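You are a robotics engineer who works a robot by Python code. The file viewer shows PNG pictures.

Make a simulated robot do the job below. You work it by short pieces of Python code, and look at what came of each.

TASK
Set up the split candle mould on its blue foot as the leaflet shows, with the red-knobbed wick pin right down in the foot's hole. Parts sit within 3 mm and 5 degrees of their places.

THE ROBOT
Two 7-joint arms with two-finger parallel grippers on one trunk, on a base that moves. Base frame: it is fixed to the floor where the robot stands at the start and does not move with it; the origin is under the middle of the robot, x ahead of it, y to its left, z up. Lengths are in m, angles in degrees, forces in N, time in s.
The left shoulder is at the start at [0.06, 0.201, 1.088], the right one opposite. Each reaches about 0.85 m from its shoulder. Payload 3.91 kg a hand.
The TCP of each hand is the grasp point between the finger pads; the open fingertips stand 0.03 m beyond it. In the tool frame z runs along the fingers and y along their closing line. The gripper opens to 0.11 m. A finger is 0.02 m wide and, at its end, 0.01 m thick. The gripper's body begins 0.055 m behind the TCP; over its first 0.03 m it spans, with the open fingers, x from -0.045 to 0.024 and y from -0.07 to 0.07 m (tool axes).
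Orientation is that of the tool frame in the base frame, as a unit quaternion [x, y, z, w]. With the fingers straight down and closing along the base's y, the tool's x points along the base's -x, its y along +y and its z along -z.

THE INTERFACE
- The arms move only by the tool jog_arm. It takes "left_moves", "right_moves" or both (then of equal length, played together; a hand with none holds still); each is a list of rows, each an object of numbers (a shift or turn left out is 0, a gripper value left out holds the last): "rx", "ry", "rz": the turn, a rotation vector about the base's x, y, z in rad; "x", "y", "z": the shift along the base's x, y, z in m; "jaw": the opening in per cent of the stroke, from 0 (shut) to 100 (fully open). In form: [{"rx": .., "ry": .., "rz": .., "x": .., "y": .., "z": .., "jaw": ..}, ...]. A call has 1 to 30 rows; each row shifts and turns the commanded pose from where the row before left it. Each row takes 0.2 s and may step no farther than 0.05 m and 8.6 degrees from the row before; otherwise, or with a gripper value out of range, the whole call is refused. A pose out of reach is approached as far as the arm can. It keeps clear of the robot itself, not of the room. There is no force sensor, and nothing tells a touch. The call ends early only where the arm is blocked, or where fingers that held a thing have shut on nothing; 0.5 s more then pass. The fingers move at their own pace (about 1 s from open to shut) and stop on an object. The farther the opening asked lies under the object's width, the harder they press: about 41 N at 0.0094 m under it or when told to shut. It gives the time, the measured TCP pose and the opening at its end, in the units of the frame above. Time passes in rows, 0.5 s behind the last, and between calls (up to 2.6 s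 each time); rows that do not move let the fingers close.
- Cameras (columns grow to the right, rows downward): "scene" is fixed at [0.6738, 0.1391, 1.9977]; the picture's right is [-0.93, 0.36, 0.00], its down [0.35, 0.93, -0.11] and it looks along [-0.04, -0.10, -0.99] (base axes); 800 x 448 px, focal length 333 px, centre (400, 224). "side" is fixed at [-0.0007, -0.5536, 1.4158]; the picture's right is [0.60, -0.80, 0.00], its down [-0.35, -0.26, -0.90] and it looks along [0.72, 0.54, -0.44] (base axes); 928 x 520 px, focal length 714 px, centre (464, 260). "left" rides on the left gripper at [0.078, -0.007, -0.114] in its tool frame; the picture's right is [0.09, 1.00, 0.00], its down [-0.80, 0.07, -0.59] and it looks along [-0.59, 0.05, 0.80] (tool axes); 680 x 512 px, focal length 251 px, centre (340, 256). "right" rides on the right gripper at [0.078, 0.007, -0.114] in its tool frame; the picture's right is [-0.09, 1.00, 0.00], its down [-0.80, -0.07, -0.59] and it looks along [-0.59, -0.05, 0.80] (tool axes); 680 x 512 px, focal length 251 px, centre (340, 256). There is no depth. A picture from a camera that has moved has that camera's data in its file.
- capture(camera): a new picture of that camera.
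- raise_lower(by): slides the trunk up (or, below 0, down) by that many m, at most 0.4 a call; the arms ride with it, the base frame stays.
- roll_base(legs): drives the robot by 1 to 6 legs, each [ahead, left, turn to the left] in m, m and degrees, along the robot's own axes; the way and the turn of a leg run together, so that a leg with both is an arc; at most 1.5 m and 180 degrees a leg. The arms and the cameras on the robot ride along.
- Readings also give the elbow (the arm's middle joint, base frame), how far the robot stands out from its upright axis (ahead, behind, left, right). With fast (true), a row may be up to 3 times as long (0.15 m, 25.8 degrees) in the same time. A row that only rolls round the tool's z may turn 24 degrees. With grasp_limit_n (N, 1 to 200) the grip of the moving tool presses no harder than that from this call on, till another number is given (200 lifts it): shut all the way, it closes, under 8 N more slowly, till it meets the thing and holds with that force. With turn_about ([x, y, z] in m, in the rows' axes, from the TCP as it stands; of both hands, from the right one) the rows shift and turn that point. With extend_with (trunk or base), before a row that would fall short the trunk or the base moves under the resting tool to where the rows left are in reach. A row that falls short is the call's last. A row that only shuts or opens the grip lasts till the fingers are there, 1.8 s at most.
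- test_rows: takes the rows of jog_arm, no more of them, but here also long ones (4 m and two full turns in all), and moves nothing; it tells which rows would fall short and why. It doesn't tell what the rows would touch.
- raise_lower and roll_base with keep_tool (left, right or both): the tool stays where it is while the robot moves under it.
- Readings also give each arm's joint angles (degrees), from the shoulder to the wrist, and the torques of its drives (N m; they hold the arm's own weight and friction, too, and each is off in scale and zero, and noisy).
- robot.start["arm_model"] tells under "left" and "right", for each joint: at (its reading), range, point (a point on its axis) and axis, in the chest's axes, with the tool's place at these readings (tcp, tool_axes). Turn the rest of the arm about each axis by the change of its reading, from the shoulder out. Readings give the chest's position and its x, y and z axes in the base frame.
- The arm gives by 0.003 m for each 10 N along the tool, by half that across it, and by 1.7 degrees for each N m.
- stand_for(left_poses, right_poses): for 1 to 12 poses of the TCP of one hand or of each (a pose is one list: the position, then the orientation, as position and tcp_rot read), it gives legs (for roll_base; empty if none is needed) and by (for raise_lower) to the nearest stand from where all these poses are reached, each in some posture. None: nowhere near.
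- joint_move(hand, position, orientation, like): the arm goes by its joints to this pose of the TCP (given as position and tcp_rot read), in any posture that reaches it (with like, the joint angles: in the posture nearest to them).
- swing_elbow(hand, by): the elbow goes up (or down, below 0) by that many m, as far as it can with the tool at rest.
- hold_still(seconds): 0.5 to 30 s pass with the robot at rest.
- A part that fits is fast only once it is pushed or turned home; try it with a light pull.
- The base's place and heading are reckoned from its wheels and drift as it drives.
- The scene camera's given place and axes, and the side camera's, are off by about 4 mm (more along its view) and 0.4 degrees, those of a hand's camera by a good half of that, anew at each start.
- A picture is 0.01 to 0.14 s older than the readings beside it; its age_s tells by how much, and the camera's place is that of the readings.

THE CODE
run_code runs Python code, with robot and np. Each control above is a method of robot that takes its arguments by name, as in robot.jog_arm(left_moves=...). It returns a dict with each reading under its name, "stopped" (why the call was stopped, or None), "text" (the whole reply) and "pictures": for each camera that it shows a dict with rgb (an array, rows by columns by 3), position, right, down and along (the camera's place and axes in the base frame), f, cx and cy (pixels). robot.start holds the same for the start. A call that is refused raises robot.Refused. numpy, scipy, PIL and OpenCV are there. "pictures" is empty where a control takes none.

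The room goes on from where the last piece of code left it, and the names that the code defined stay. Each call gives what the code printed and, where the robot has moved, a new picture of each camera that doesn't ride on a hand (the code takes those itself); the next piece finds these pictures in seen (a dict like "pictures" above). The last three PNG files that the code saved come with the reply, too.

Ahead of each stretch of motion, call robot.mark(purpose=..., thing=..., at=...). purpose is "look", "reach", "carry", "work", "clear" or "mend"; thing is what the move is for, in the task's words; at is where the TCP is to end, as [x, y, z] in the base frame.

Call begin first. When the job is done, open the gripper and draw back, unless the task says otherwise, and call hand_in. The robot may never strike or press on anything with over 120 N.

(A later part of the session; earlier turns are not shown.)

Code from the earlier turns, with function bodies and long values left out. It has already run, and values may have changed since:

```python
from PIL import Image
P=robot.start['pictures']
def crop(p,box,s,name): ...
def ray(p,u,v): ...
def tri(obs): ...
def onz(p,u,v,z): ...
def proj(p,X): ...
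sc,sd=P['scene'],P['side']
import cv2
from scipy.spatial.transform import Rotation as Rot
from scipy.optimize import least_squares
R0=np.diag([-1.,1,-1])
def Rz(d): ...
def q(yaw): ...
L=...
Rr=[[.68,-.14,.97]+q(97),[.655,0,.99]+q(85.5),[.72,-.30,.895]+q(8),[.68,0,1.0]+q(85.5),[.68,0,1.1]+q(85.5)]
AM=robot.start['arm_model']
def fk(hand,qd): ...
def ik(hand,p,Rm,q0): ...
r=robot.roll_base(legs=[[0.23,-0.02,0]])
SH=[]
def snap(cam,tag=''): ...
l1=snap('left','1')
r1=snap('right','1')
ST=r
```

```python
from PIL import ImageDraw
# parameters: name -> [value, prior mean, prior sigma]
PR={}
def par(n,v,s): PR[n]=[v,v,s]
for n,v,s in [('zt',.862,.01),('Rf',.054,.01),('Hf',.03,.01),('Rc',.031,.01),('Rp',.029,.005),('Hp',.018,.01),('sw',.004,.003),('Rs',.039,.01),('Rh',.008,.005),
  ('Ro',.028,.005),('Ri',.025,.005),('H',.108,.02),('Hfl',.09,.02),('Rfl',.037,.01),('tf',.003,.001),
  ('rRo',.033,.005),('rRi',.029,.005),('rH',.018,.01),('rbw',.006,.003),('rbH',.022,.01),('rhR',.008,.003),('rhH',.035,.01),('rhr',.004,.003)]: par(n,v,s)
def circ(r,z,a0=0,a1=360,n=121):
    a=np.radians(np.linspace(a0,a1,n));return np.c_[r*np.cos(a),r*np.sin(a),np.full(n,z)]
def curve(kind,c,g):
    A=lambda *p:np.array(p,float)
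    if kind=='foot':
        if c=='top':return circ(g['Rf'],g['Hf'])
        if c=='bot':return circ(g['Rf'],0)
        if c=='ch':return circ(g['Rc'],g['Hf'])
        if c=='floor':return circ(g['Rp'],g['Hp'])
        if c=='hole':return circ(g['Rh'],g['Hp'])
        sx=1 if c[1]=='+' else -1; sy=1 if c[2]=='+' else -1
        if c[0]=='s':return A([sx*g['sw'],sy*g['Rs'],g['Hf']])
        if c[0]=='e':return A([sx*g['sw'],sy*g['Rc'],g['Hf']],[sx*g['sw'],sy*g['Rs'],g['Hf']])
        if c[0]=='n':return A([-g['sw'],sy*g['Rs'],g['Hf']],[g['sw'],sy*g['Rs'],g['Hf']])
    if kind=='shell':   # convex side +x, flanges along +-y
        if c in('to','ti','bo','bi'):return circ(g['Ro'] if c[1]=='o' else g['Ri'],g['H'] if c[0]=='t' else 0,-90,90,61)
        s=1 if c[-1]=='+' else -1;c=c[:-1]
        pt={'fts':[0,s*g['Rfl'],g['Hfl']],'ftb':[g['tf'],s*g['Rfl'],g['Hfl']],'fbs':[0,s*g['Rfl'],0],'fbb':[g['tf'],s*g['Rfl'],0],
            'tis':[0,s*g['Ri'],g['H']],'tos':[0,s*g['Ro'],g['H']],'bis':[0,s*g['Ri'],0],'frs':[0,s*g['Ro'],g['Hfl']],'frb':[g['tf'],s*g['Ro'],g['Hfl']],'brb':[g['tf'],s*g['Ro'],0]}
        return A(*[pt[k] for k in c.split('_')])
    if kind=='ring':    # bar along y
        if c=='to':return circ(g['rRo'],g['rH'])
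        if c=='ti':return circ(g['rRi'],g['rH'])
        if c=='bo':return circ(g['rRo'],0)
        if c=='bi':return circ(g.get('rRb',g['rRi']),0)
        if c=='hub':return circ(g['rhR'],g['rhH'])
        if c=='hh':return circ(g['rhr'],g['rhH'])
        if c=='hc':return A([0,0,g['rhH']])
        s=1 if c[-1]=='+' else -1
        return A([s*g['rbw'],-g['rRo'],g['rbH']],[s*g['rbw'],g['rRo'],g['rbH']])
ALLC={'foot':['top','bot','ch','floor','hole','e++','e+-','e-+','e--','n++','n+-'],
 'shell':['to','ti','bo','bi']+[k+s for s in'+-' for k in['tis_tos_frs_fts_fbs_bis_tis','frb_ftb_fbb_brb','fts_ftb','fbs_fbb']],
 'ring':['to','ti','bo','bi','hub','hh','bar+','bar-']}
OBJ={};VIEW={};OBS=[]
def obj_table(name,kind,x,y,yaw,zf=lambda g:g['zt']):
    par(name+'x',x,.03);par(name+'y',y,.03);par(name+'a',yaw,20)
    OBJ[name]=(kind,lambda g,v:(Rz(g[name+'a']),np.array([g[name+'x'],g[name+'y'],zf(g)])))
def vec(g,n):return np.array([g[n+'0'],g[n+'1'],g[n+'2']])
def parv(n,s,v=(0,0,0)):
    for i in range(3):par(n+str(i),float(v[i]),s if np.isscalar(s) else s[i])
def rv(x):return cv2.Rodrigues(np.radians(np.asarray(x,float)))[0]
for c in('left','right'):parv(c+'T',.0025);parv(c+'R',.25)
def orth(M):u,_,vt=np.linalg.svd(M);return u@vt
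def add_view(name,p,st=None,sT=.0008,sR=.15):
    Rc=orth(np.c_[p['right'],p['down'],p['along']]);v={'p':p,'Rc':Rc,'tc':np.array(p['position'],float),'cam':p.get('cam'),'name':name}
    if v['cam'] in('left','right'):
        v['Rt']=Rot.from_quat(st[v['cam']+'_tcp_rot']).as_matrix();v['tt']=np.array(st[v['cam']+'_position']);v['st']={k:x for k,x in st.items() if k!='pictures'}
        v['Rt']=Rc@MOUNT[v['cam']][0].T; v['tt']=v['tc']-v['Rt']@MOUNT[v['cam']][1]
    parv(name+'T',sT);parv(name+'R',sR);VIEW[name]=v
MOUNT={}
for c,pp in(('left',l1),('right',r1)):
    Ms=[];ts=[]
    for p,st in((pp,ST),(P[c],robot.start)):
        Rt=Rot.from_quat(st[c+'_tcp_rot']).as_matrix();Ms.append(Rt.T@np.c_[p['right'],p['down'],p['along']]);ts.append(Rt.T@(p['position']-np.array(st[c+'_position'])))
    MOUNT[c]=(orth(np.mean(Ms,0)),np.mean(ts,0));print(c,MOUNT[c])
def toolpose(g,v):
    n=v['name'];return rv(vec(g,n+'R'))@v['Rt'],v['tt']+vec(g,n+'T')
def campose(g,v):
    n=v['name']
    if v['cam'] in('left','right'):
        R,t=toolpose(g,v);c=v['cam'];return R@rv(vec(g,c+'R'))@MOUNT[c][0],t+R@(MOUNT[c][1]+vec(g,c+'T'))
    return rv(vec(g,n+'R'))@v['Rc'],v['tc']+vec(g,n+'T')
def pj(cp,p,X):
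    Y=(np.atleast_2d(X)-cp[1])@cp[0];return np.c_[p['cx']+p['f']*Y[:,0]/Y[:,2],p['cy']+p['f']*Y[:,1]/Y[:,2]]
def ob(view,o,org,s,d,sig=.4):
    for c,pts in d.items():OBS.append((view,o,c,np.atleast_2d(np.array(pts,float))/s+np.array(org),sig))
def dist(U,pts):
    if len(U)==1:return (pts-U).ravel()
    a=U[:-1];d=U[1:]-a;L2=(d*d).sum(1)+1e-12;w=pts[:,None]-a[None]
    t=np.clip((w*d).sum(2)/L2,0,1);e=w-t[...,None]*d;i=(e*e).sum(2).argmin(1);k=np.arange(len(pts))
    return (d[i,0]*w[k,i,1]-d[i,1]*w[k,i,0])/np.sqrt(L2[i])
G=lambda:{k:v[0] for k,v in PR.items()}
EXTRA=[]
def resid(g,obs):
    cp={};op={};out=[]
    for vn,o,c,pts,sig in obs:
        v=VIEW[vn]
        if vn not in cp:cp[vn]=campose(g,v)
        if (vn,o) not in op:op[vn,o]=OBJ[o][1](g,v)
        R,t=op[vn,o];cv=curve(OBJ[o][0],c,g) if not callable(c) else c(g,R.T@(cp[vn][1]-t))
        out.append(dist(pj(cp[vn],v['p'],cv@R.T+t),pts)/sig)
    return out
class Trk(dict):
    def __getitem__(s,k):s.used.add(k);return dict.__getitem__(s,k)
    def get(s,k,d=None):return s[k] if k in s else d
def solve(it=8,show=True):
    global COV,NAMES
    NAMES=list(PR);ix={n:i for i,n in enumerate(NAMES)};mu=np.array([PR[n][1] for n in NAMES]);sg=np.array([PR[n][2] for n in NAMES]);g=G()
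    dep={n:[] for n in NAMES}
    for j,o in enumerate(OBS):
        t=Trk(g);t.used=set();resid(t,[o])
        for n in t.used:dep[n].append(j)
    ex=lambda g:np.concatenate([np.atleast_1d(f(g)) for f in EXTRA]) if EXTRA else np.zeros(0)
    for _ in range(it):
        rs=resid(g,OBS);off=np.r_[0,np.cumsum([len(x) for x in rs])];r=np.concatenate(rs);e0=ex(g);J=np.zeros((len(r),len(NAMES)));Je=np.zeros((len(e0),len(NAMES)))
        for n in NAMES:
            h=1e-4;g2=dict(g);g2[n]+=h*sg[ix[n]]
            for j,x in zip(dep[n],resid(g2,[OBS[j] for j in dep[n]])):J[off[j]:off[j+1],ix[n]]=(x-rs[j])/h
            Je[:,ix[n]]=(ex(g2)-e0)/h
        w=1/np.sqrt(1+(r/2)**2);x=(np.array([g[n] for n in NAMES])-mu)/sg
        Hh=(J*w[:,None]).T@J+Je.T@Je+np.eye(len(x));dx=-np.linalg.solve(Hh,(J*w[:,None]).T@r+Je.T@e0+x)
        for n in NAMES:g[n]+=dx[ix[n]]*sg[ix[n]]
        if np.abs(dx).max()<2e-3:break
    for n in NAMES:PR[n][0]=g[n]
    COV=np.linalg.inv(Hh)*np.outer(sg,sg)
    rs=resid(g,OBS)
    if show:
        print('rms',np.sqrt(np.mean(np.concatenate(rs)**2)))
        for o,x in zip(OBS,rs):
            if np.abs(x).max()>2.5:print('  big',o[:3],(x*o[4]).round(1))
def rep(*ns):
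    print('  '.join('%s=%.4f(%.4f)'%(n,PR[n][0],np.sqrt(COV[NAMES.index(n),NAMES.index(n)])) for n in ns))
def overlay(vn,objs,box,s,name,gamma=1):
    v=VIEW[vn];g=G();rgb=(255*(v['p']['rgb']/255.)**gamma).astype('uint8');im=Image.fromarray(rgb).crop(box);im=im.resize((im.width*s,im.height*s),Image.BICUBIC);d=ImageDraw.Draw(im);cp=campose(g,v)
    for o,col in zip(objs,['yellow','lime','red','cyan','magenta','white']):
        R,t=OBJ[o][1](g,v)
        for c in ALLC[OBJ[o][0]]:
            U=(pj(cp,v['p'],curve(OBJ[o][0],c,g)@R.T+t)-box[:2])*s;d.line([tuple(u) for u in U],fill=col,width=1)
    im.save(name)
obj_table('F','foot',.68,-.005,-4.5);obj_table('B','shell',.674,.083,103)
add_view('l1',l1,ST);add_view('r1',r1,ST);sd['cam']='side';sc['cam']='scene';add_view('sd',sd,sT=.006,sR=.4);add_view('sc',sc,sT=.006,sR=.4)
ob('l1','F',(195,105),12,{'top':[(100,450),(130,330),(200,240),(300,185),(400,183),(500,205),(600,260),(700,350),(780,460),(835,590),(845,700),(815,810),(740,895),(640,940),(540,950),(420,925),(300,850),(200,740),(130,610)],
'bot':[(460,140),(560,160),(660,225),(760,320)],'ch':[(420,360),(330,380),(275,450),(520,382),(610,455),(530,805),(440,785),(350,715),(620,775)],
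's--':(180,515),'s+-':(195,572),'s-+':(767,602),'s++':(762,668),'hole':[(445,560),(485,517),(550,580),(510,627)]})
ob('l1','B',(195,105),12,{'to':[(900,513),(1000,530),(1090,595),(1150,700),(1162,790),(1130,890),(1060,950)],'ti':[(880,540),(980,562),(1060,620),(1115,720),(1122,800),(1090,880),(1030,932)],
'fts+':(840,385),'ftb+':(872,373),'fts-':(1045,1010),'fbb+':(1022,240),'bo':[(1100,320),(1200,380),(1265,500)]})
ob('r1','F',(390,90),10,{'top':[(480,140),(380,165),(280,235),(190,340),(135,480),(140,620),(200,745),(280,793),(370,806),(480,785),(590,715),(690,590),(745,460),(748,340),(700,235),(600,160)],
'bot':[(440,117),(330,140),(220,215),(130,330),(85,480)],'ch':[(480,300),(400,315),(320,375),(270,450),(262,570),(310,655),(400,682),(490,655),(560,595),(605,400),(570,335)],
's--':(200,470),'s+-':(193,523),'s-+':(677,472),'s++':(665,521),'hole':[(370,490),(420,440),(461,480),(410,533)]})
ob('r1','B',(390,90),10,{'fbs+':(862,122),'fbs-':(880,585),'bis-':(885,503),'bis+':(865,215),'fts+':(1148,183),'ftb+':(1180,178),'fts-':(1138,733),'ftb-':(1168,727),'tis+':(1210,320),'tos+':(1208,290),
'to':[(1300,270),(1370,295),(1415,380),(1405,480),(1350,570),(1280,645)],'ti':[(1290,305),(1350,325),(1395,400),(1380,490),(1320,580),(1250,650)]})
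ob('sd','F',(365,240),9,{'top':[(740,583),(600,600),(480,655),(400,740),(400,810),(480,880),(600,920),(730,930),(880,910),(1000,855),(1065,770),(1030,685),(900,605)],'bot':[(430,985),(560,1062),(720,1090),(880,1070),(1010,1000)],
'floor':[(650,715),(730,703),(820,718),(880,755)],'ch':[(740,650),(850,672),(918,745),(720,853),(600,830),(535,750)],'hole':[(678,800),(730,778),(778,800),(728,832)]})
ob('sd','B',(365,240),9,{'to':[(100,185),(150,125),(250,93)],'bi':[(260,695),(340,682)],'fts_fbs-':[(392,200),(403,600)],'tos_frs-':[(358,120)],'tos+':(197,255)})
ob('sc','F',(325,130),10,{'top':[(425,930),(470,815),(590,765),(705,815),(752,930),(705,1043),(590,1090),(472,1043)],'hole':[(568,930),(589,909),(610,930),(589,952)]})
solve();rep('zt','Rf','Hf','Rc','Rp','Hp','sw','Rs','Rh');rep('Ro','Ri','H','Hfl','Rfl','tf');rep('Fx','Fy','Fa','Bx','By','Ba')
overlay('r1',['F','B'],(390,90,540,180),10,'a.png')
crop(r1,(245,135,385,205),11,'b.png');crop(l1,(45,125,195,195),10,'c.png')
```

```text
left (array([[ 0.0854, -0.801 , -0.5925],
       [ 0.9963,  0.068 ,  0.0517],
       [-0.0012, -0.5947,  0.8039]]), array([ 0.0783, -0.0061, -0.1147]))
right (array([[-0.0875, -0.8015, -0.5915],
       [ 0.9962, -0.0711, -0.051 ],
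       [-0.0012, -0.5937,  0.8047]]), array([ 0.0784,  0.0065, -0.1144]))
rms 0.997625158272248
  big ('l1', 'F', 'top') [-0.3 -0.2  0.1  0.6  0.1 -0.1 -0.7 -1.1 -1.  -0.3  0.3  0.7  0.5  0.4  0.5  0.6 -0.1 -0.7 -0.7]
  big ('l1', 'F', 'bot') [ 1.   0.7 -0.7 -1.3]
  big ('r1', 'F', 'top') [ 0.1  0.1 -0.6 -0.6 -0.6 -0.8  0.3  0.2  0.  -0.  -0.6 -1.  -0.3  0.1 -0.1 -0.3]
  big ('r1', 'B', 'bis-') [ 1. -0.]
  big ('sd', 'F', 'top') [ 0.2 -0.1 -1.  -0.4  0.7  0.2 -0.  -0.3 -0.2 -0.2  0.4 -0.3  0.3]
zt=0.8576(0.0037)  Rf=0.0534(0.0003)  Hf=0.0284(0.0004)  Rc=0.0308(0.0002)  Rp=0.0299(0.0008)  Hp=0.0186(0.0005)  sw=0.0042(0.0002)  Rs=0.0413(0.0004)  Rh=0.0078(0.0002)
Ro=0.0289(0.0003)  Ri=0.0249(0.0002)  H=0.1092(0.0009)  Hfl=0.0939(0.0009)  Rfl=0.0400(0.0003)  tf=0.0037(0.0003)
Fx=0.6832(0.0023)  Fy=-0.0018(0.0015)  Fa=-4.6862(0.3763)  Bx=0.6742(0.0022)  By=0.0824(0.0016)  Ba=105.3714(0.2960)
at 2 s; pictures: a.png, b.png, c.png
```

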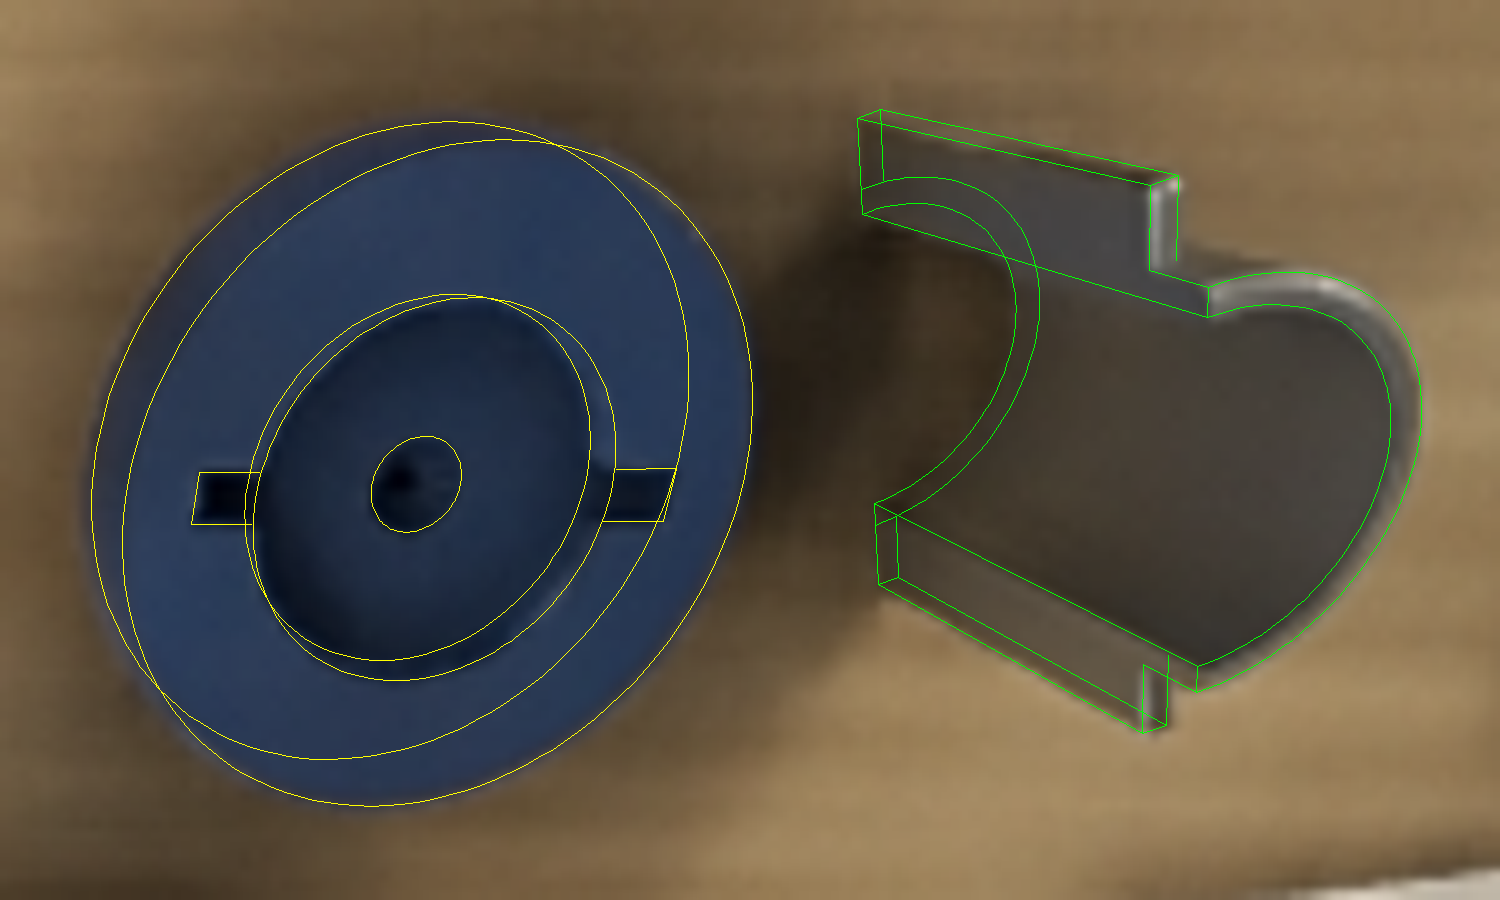

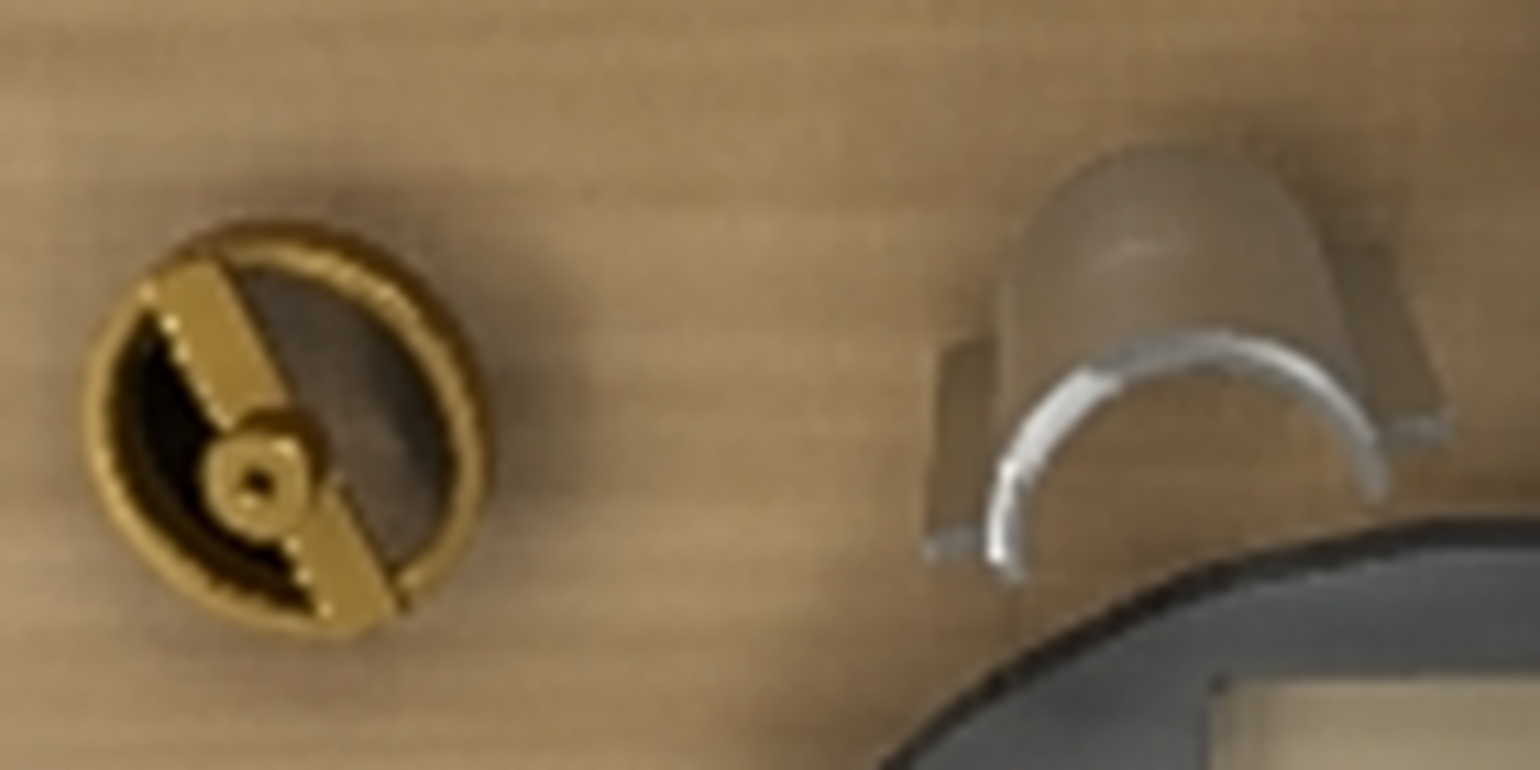

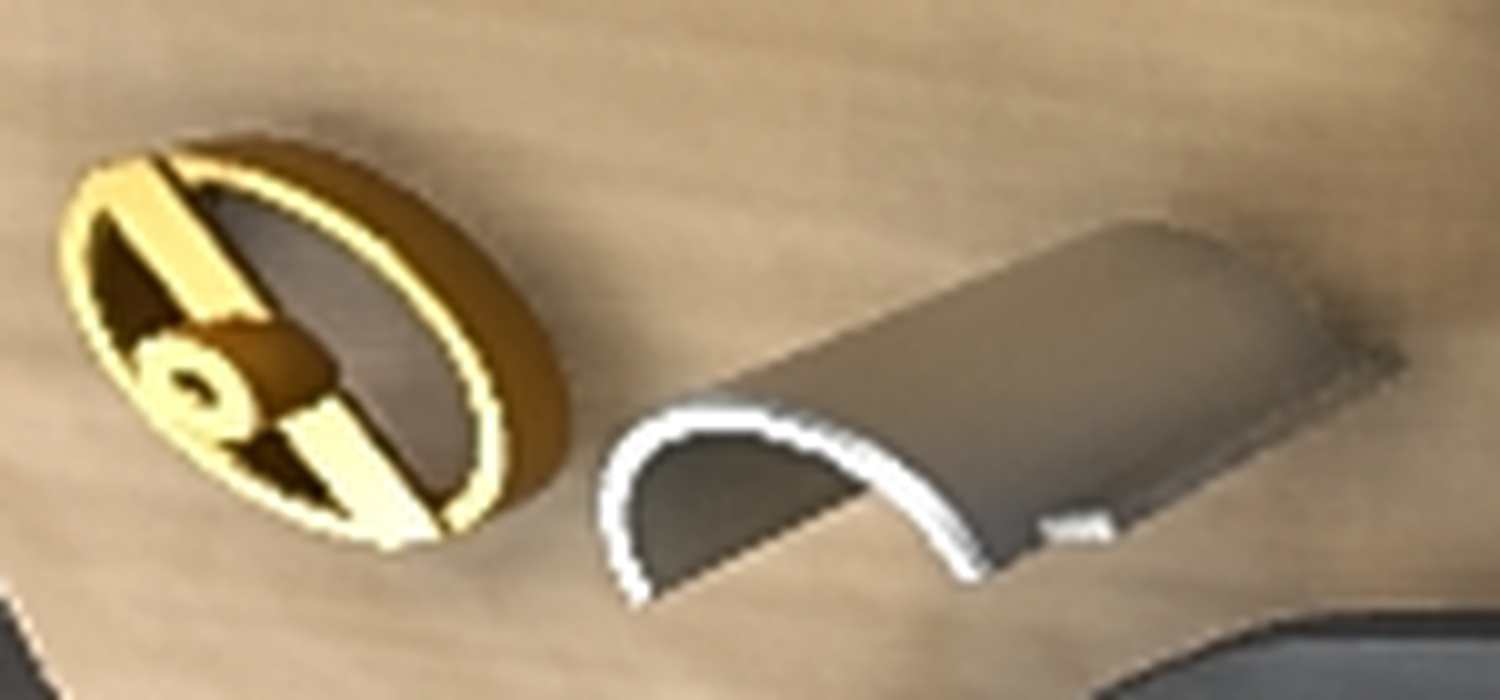

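```python
obj_table('A','shell',.715,-.147,187);obj_table('G','ring',.72,-.30,-100)
ob('r1','A',(245,135),11,{'to':[(988,520),(1020,430),(1090,365),(1200,333),(1290,352),(1360,415)],'ti':[(1022,530),(1050,455),(1110,400),(1200,370),(1280,388),(1340,445)],'fts+':(922,565),'fts-':(1452,436),'fbb+':(940,347),'fbb-':(1393,240),'bo':[(1070,185),(1170,142),(1270,175)],'tos+':(992,582),'tos-':(1393,497)})
ob('l1','A',(45,125),10,{'to':[(598,510),(630,430),(720,398),(820,420),(910,475)],'ti':[(630,510),(655,455),(725,433),(810,455),(890,510)],'tis+':(652,600),'tos-':(992,577),'fts-':(1117,538),'fbs-':(1405,368),'bo':[(1170,225),(1260,265)]})
ob('sd','A',(505,275),7,{'bo':[(150,660),(220,690),(300,700),(370,690)],'to':[(152,155),(200,195),(300,218),(400,203)],'fbb+':(457,685),'ftb+':(492,267),'ftb-':(102,165),'fbb-':(82,570)})
ob('r1','G',(245,135),11,{'to':[(82,410),(110,520),(180,595),(260,632),(440,570),(482,470),(120,310)],'ti':[(108,420),(135,510),(200,578),(270,608),(425,555),(453,465),(425,365),(350,293),(270,270)],'bo':[(290,222),(390,252),(465,335)],'hub':[(202,478),(252,430),(310,487),(262,540)],'hc':(256,484),
'bar+':[(165,330),(205,402),(287,560),(312,605)],'bar-':[(228,285),(280,385),(345,505),(390,595)]})
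ob('l1','G',(45,125),10,{'to':[(57,240),(85,340),(200,470),(300,530),(505,470),(495,385),(430,275),(330,195),(230,155)],'ti':[(90,250),(475,450),(450,360),(380,265),(280,200),(260,485)],'bo':[(280,138),(400,175),(510,275),(568,390),(555,470)],'hc':(195,386),'hub':[(133,362),(180,335),(256,405),(215,440)],'bar+':[(125,235),(170,295),(290,440),(335,500)],'bar-':[(175,190),(255,295),(350,420),(425,515)]})
ob('sd','G',(505,275),7,{'bo':[(850,940),(940,1005),(1040,1022),(1140,1005),(1200,960)],'to':[(835,810),(900,735),(1170,765),(1233,870),(1150,945),(900,905)],'hc':(1043,742)})
solve();rep('zt','Rf','Hf','Rc','Rp','Hp','sw','Rs','Rh');rep('Ro','Ri','H','Hfl','Rfl','tf');rep('Fx','Fy','Fa','Bx','By','Ba');rep('Ax','Ay','Aa','Gx','Gy','Ga');rep('rRo','rRi','rH','rbw','rbH','rhR','rhH')
crop(P['left'],(150,190,270,290),10,'a.png');crop(P['left'],(410,205,530,305),10,'b.png');crop(sd,(300,55,460,205),8,'c.png')
```

```text
rms 1.0386924055730862
  big ('l1', 'F', 'top') [-0.5 -0.4 -0.1  0.5  0.  -0.2 -0.7 -1.2 -1.  -0.3  0.3  0.6  0.5  0.3  0.4  0.4 -0.2 -0.9 -1. ]
  big ('l1', 'F', 'bot') [ 1.   0.7 -0.6 -1.2]
  big ('r1', 'F', 'top') [ 0.1  0.2 -0.5 -0.5 -0.5 -0.8  0.3  0.2 -0.  -0.1 -0.6 -1.1 -0.3  0.1 -0.2 -0.3]
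  big ('r1', 'B', 'bis-') [1.1 0.1]
  big ('sd', 'B', 'to') [-0.3  0.4  1.1]
  big ('l1', 'A', 'ti') [ 0.1 -0.1 -0.4 -0.8 -1.2]
  big ('l1', 'G', 'to') [ 0.1  0.4  0.7  1.  -0.   0.3  1.   1.   0.5]
  big ('sd', 'G', 'bo') [ 0.   0.5 -0.4 -1.5 -1.6]
zt=0.8581(0.0035)  Rf=0.0533(0.0003)  Hf=0.0281(0.0004)  Rc=0.0307(0.0002)  Rp=0.0298(0.0008)  Hp=0.0183(0.0005)  sw=0.0042(0.0002)  Rs=0.0411(0.0003)  Rh=0.0078(0.0002)
Ro=0.0291(0.0002)  Ri=0.0246(0.0002)  H=0.1088(0.0007)  Hfl=0.0935(0.0007)  Rfl=0.0400(0.0003)  tf=0.0037(0.0003)
Fx=0.6829(0.0021)  Fy=-0.0014(0.0019)  Fa=-4.6499(0.3741)  Bx=0.6739(0.0021)  By=0.0825(0.0020)  Ba=105.3634(0.2909)
Ax=0.7188(0.0022)  Ay=-0.1464(0.0020)  Aa=188.2635(0.3584)  Gx=0.7228(0.0024)  Gy=-0.3020(0.0025)  Ga=-75.4282(0.6172)
rRo=0.0349(0.0003)  rRi=0.0302(0.0003)  rH=0.0159(0.0004)  rbw=0.0071(0.0002)  rbH=0.0206(0.0005)  rhR=0.0093(0.0003)  rhH=0.0353(0.0005)
at 2 s; pictures: a.png, b.png, c.png
```

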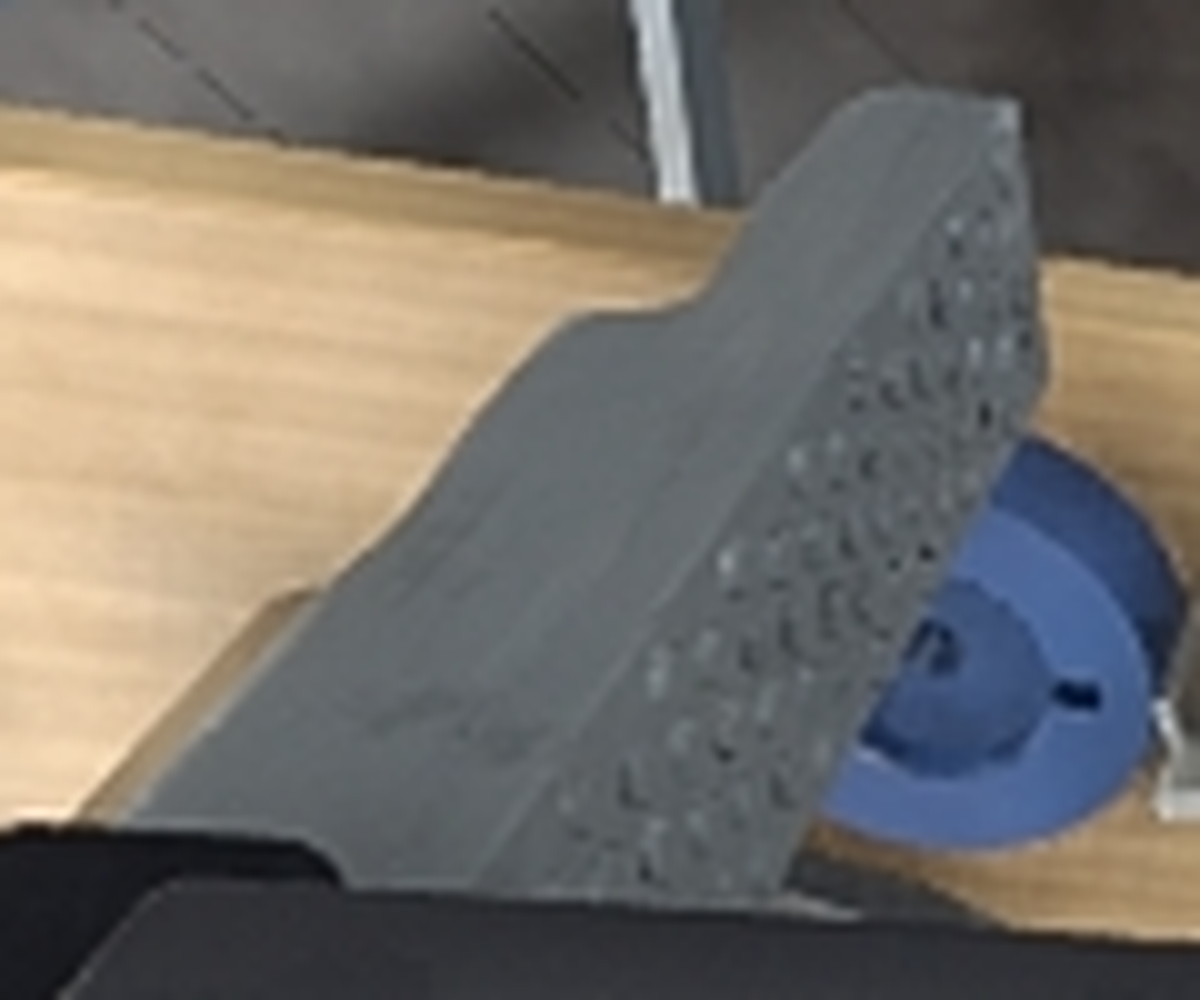

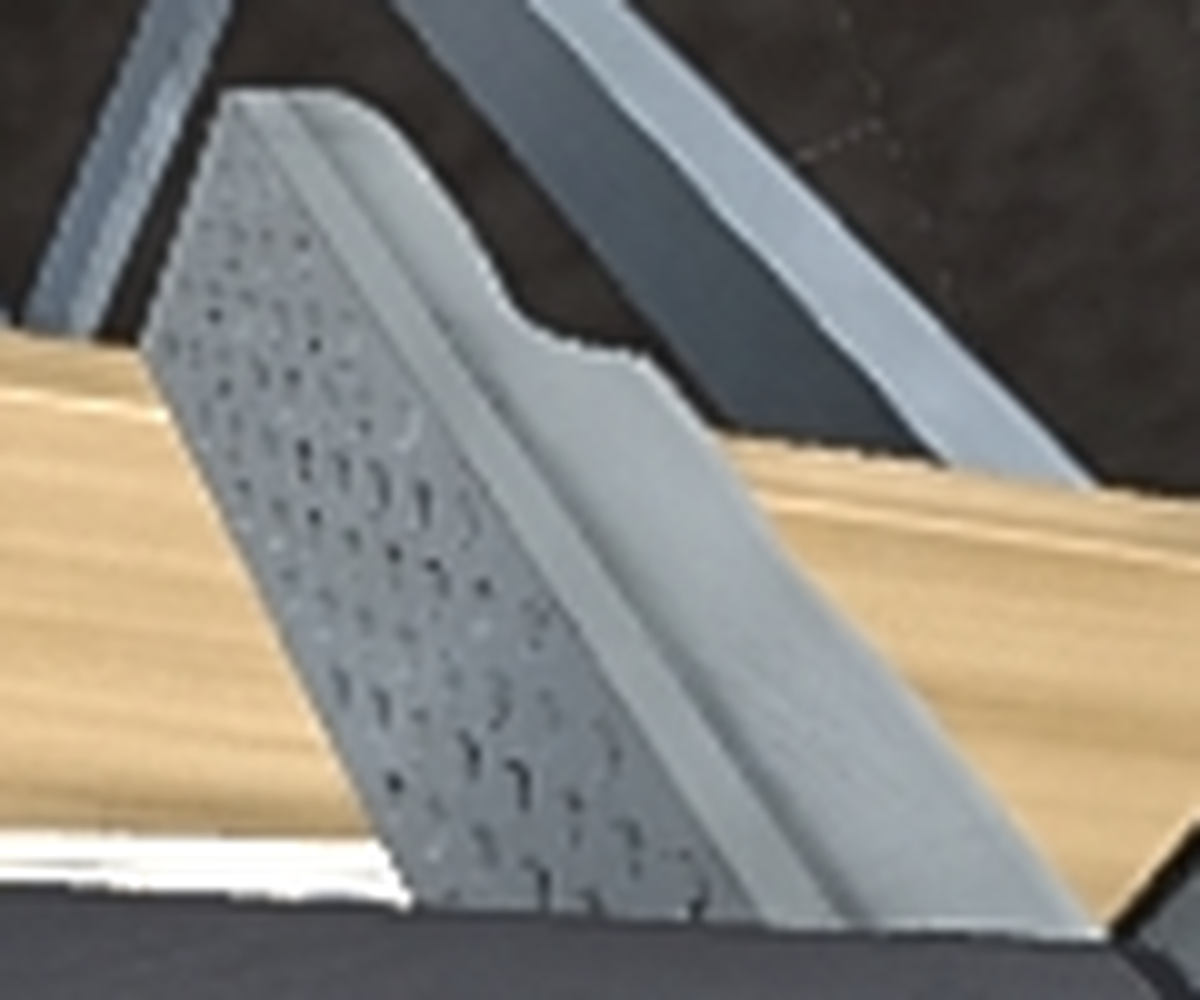

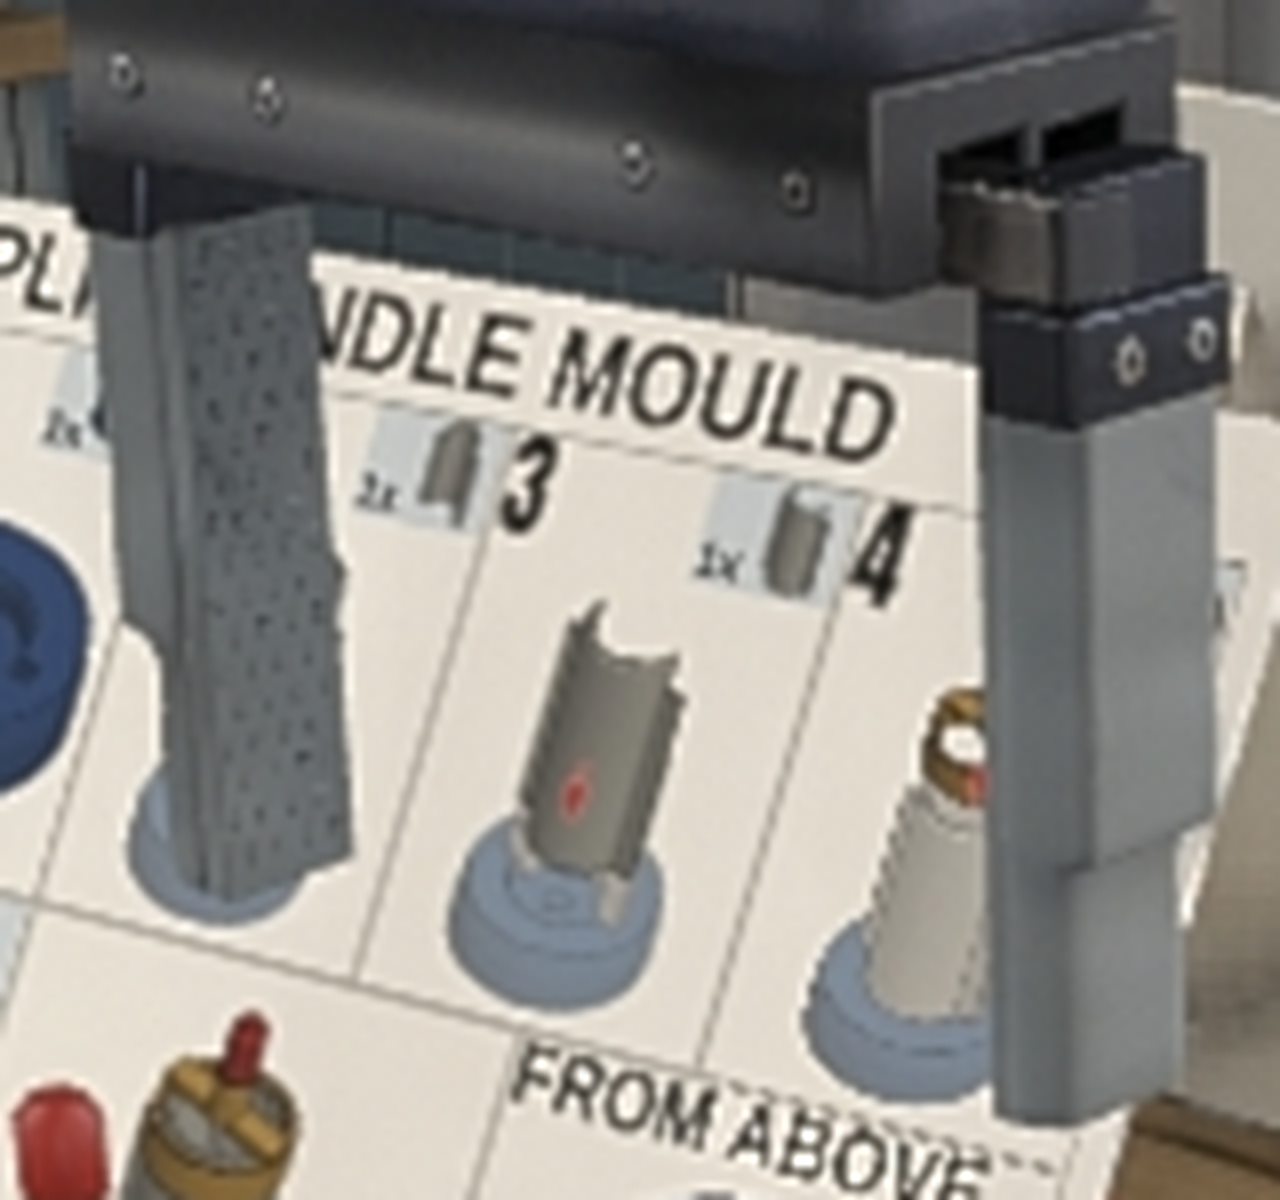

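```python
par('fw',.01,.0005);par('fl',.03,.0007)
OBJ['tool']=('tool',lambda g,v:toolpose(g,v))
def tip(sx,sy,w=.11):return lambda g,c:np.array([[sx*g['fw'],sy*w/2,g['fl']]])
ob('l1','tool',(150,190),10,{tip(1,-1):(1018,100),tip(-1,-1):(1050,385)},.5)
ob('l1','tool',(410,205),10,{tip(1,1):(225,92),tip(-1,1):(140,350)},.5)
solve(show=False);rep('zt','Fx','Fy','Fa','Bx','By','Ba');rep('leftT0','leftT1','leftT2','fw','fl')
from scipy.interpolate import CubicSpline,PchipInterpolator
CMD={h:{'p':np.array(ST[h+'_position']),'R':R0.copy(),'jaw':100.} for h in('left','right')}
def rows_to(h,wps,n=None,v=.035,w=7.):
    # wps: list of (pos, yaw or R, jaw); smooth path through them
    c=CMD[h];Ps=[c['p']];Vs=[np.zeros(3)];Js=[c['jaw']]
    for p,y,j in wps:
        Ps.append(np.array(p,float));Js.append(Js[-1] if j is None else j)
        Vs.append(Vs[-1] if y is None else Rot.from_matrix((Rz(y)@R0 if np.isscalar(y) else y)@c['R'].T).as_rotvec())
    X=np.c_[Ps,Vs,Js];d=np.diff(X,axis=0);s=np.r_[0,np.cumsum(np.maximum(np.maximum(np.linalg.norm(d[:,:3],axis=1)/v,np.degrees(np.linalg.norm(d[:,3:6],axis=1))/w),1e-3))]
    f=PchipInterpolator(s,X);n=n or int(np.ceil(s[-1]))+2
    sp=np.minimum(1,np.minimum(np.arange(n)+.7,np.arange(n)[::-1]+.7)/2.2);t=np.r_[0,np.cumsum(sp)]/sp.sum()*s[-1];Y=f(t);rows=[]
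    for a,b in zip(Y[:-1],Y[1:]):
        r=(Rot.from_rotvec(b[3:6])*Rot.from_rotvec(a[3:6]).inv()).as_rotvec();row=dict(zip(['x','y','z','rx','ry','rz'],map(float,np.r_[b[:3]-a[:3],r])))
        if abs(b[6]-a[6])>1e-6:row['jaw']=float(np.clip(b[6],0,100))
        rows.append(row)
    return rows,{'p':Ps[-1],'R':Rot.from_rotvec(Vs[-1]).as_matrix()@c['R'],'jaw':Js[-1]}
LOG=[]
def status(r,hs):
    print('t',r['clock'],'stopped',r['stopped'],'chest',r['chest position'])
    for h in hs:
        R=Rot.from_quat(r[h+'_tcp_rot']).as_matrix()
        print(h,'cmd',CMD[h]['p'],'read-cmd mm',((np.array(r[h+'_position'])-CMD[h]['p'])*1e3).round(1),'deg',np.degrees(Rot.from_matrix(R@CMD[h]['R'].T).as_rotvec()).round(2),'w',r[h+'_width']);print('   q',r[h+'_joint angles'],'tau',r[h+'_joint torques'])
def go(left=None,right=None,n=None,v=.035,w=7.,test=False,**kw):
    global ST
    W={h:x for h,x in(('left',left),('right',right)) if x}
    n=n or max(len(rows_to(h,x,None,v,w)[0]) for h,x in W.items());RS={h:rows_to(h,x,n,v,w) for h,x in W.items()}
    a={h+'_moves':x[0] for h,x in RS.items()}
    if test:print(n,robot.test_rows(**a)['text']);return
    r=robot.jog_arm(**a,**kw);ST=r
    for h in RS:CMD[h]=RS[h][1]
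    LOG.append(({h:dict(c) for h,c in CMD.items()},{k:x for k,x in r.items() if k!='pictures'}))
    status(r,W)
    if r['stopped']:print(r['text'])
    return r
def u(a):return np.array([np.cos(np.radians(a)),np.sin(np.radians(a)),0])
g=G();pB=np.array([g['Bx'],g['By'],g['zt']+g['H']+.047])+.026*u(g['Ba']);print(pB)
wp=[(pB,g['Ba']-90,32)]
go(left=wp,test=True)
crop(P['right'],(150,205,270,305),10,'b.png');crop(P['right'],(410,190,530,290),10,'c.png')
```

```text
zt=0.8573(0.0029)  Fx=0.6834(0.0013)  Fy=-0.0030(0.0011)  Fa=-4.7269(0.3620)  Bx=0.6746(0.0012)  By=0.0808(0.0009)  Ba=105.2766(0.2778)
leftT0=-0.0019(0.0005)  leftT1=-0.0015(0.0005)  leftT2=0.0046(0.0008)  fw=0.0097(0.0002)  fl=0.0296(0.0007)
[0.6677 0.1059 1.0129]
9 every row is in reach
at 2 s; pictures: scene, side, b.png, c.png
```

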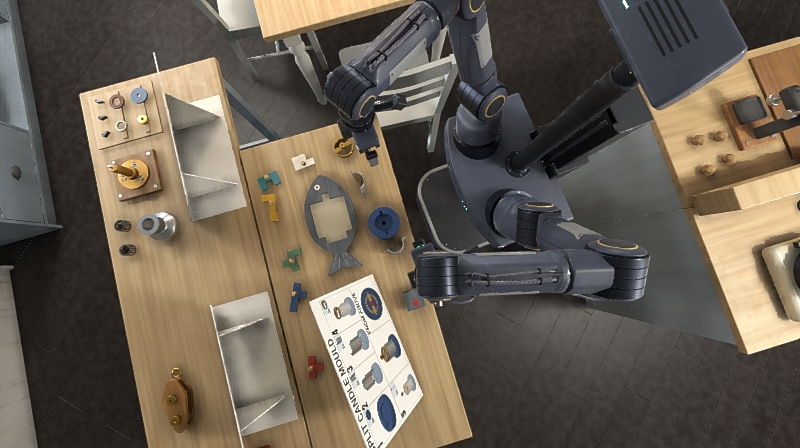

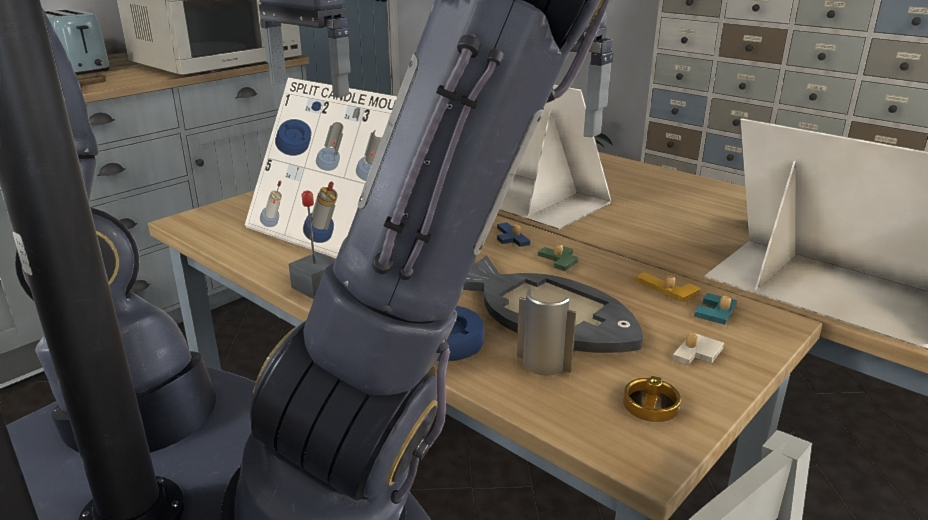

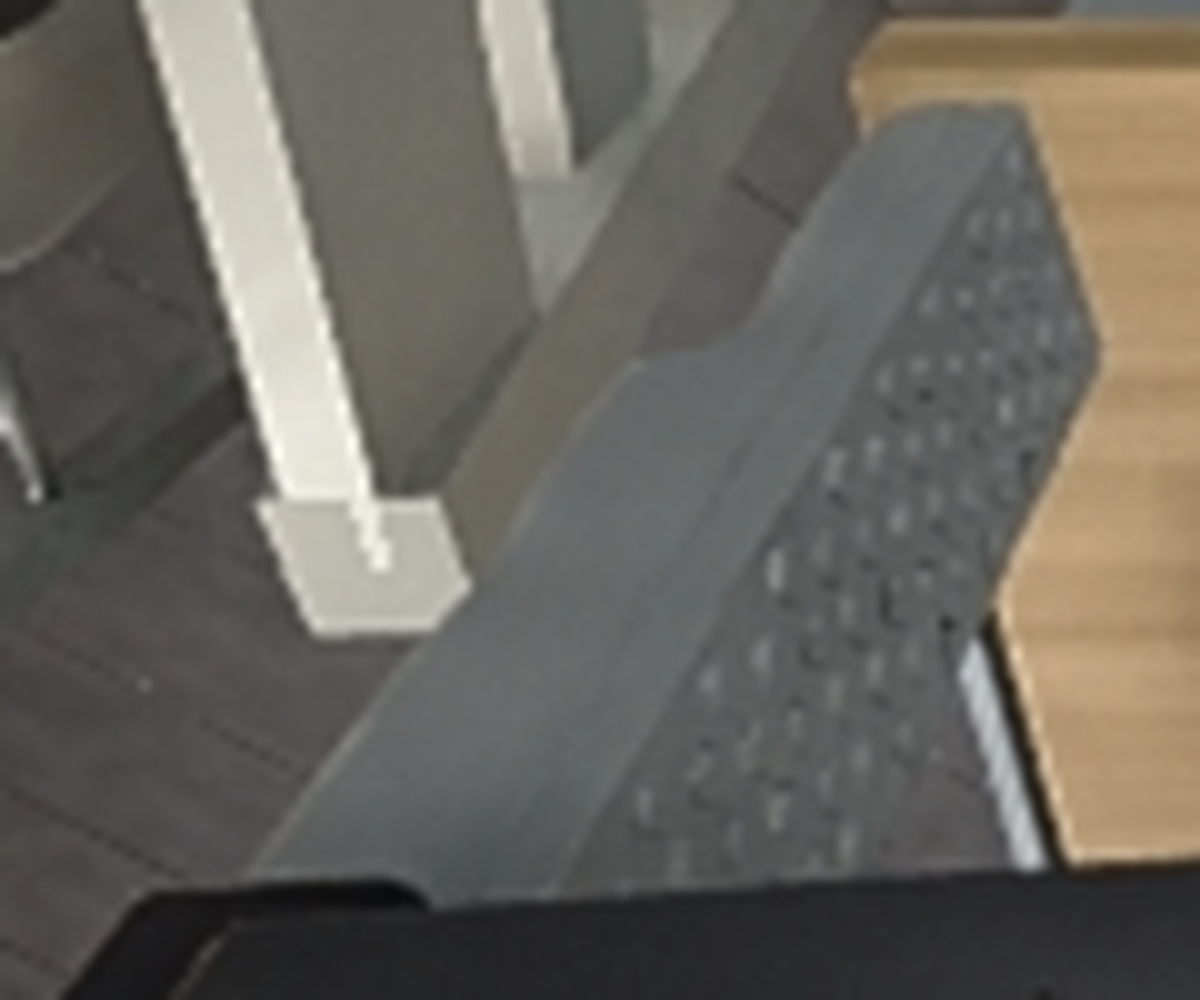

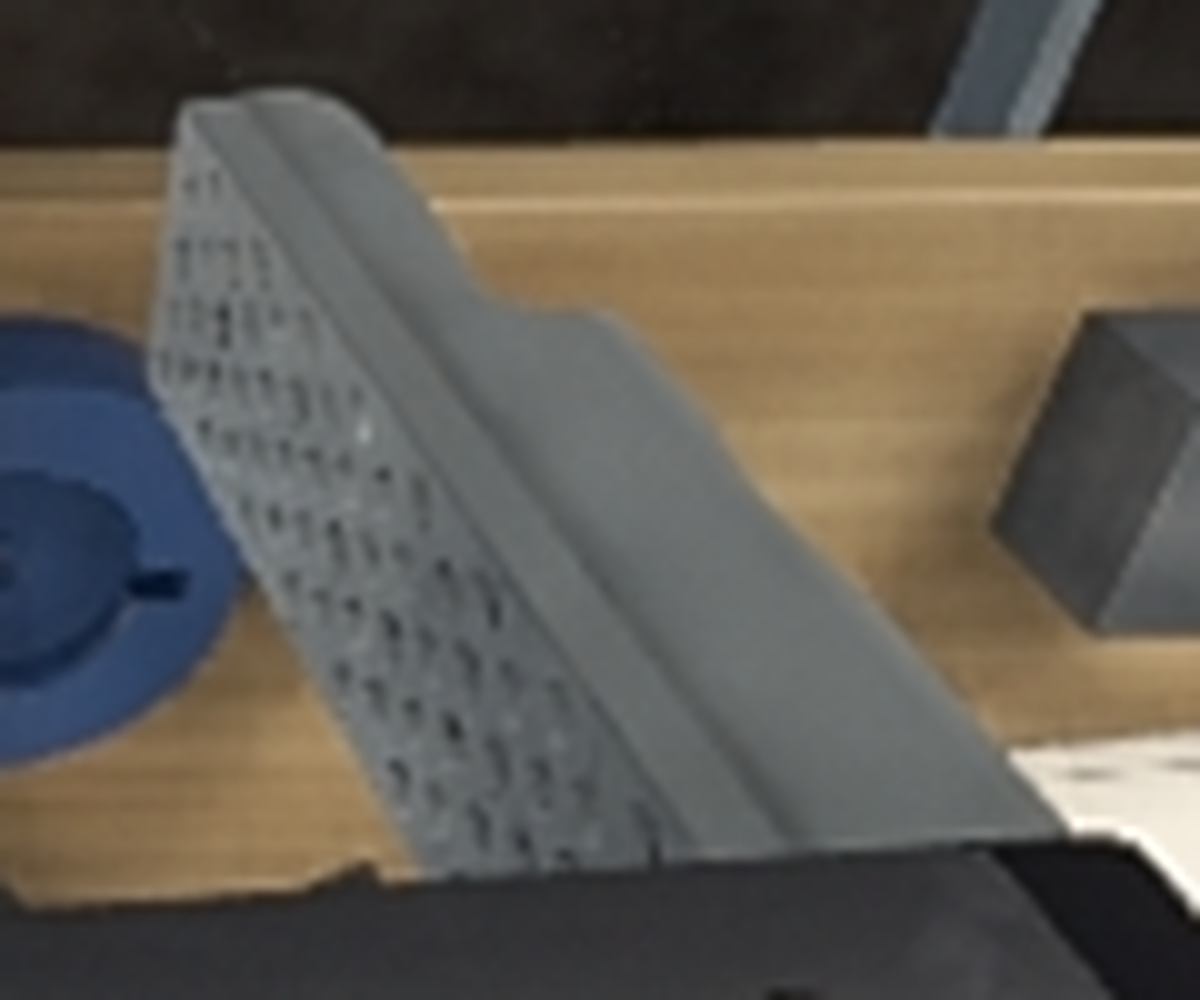

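```python
par('fo',0,.0008)
OBS[:]=[o for o in OBS if o[1]!='tool']
def tip(sx,sy,w=.11):return lambda g,c:np.array([[sx*g['fw'],sy*(w/2+g['fo']),g['fl']]])
ob('l1','tool',(150,190),10,{tip(1,-1):(1018,100),tip(-1,-1):(1050,385)},.5)
ob('l1','tool',(410,205),10,{tip(1,1):(225,92),tip(-1,1):(140,350)},.5)
ob('r1','tool',(150,205),10,{tip(1,-1):(1020,102),tip(-1,-1):(1103,360)},.5)
ob('r1','tool',(410,190),10,{tip(1,1):(180,100),tip(-1,1):(147,380)},.5)
solve(show=False);rep('zt','Fx','Fy','Fa','Bx','By','Ba');rep('leftT0','leftT1','leftT2','rightT0','rightT1','rightT2','fw','fl','fo')
g=G();pB=np.array([g['Bx'],g['By'],g['zt']+g['H']+.047])+.026*u(g['Ba']);print(pB)
robot.mark(purpose="reach",thing="first mould half",at=[float(x) for x in pB-[0,0,.047]])
go(left=[(pB,g['Ba']-90,32)])
l2=snap('left');add_view('l2',l2,ST)
overlay('l2',['F','B'],(150,90,400,270),6,'a.png');crop(l2,(150,90,400,270),6,'b.png')
```

```text
zt=0.8591(0.0025)  Fx=0.6821(0.0012)  Fy=-0.0026(0.0007)  Fa=-4.7976(0.3518)  Bx=0.6733(0.0011)  By=0.0810(0.0007)  Ba=105.2306(0.2687)
leftT0=-0.0010(0.0008)  leftT1=-0.0016(0.0005)  leftT2=0.0032(0.0013)  rightT0=0.0009(0.0008)  rightT1=-0.0000(0.0005)  rightT2=-0.0008(0.0013)  fw=0.0098(0.0001)  fl=0.0298(0.0007)  fo=0.0006(0.0005)
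[0.6665 0.1061 1.0144]
t 4.9 stopped None chest [0.2289, -0.0198, 1.0882]
left cmd [0.6665 0.1061 1.0144] read-cmd mm [-2.1 -0.3  0.9] deg [ 0.08  0.24 -0.06] w 0.0347
   q [-18.8, 27.0, -2.1, 103.0, -21.6, 58.1, 45.0] tau [-5.3, -8.62, 3.13, -6.08, 0.02, -0.08, 0.06]
at 5 s; pictures: scene, side, a.png, b.png
```

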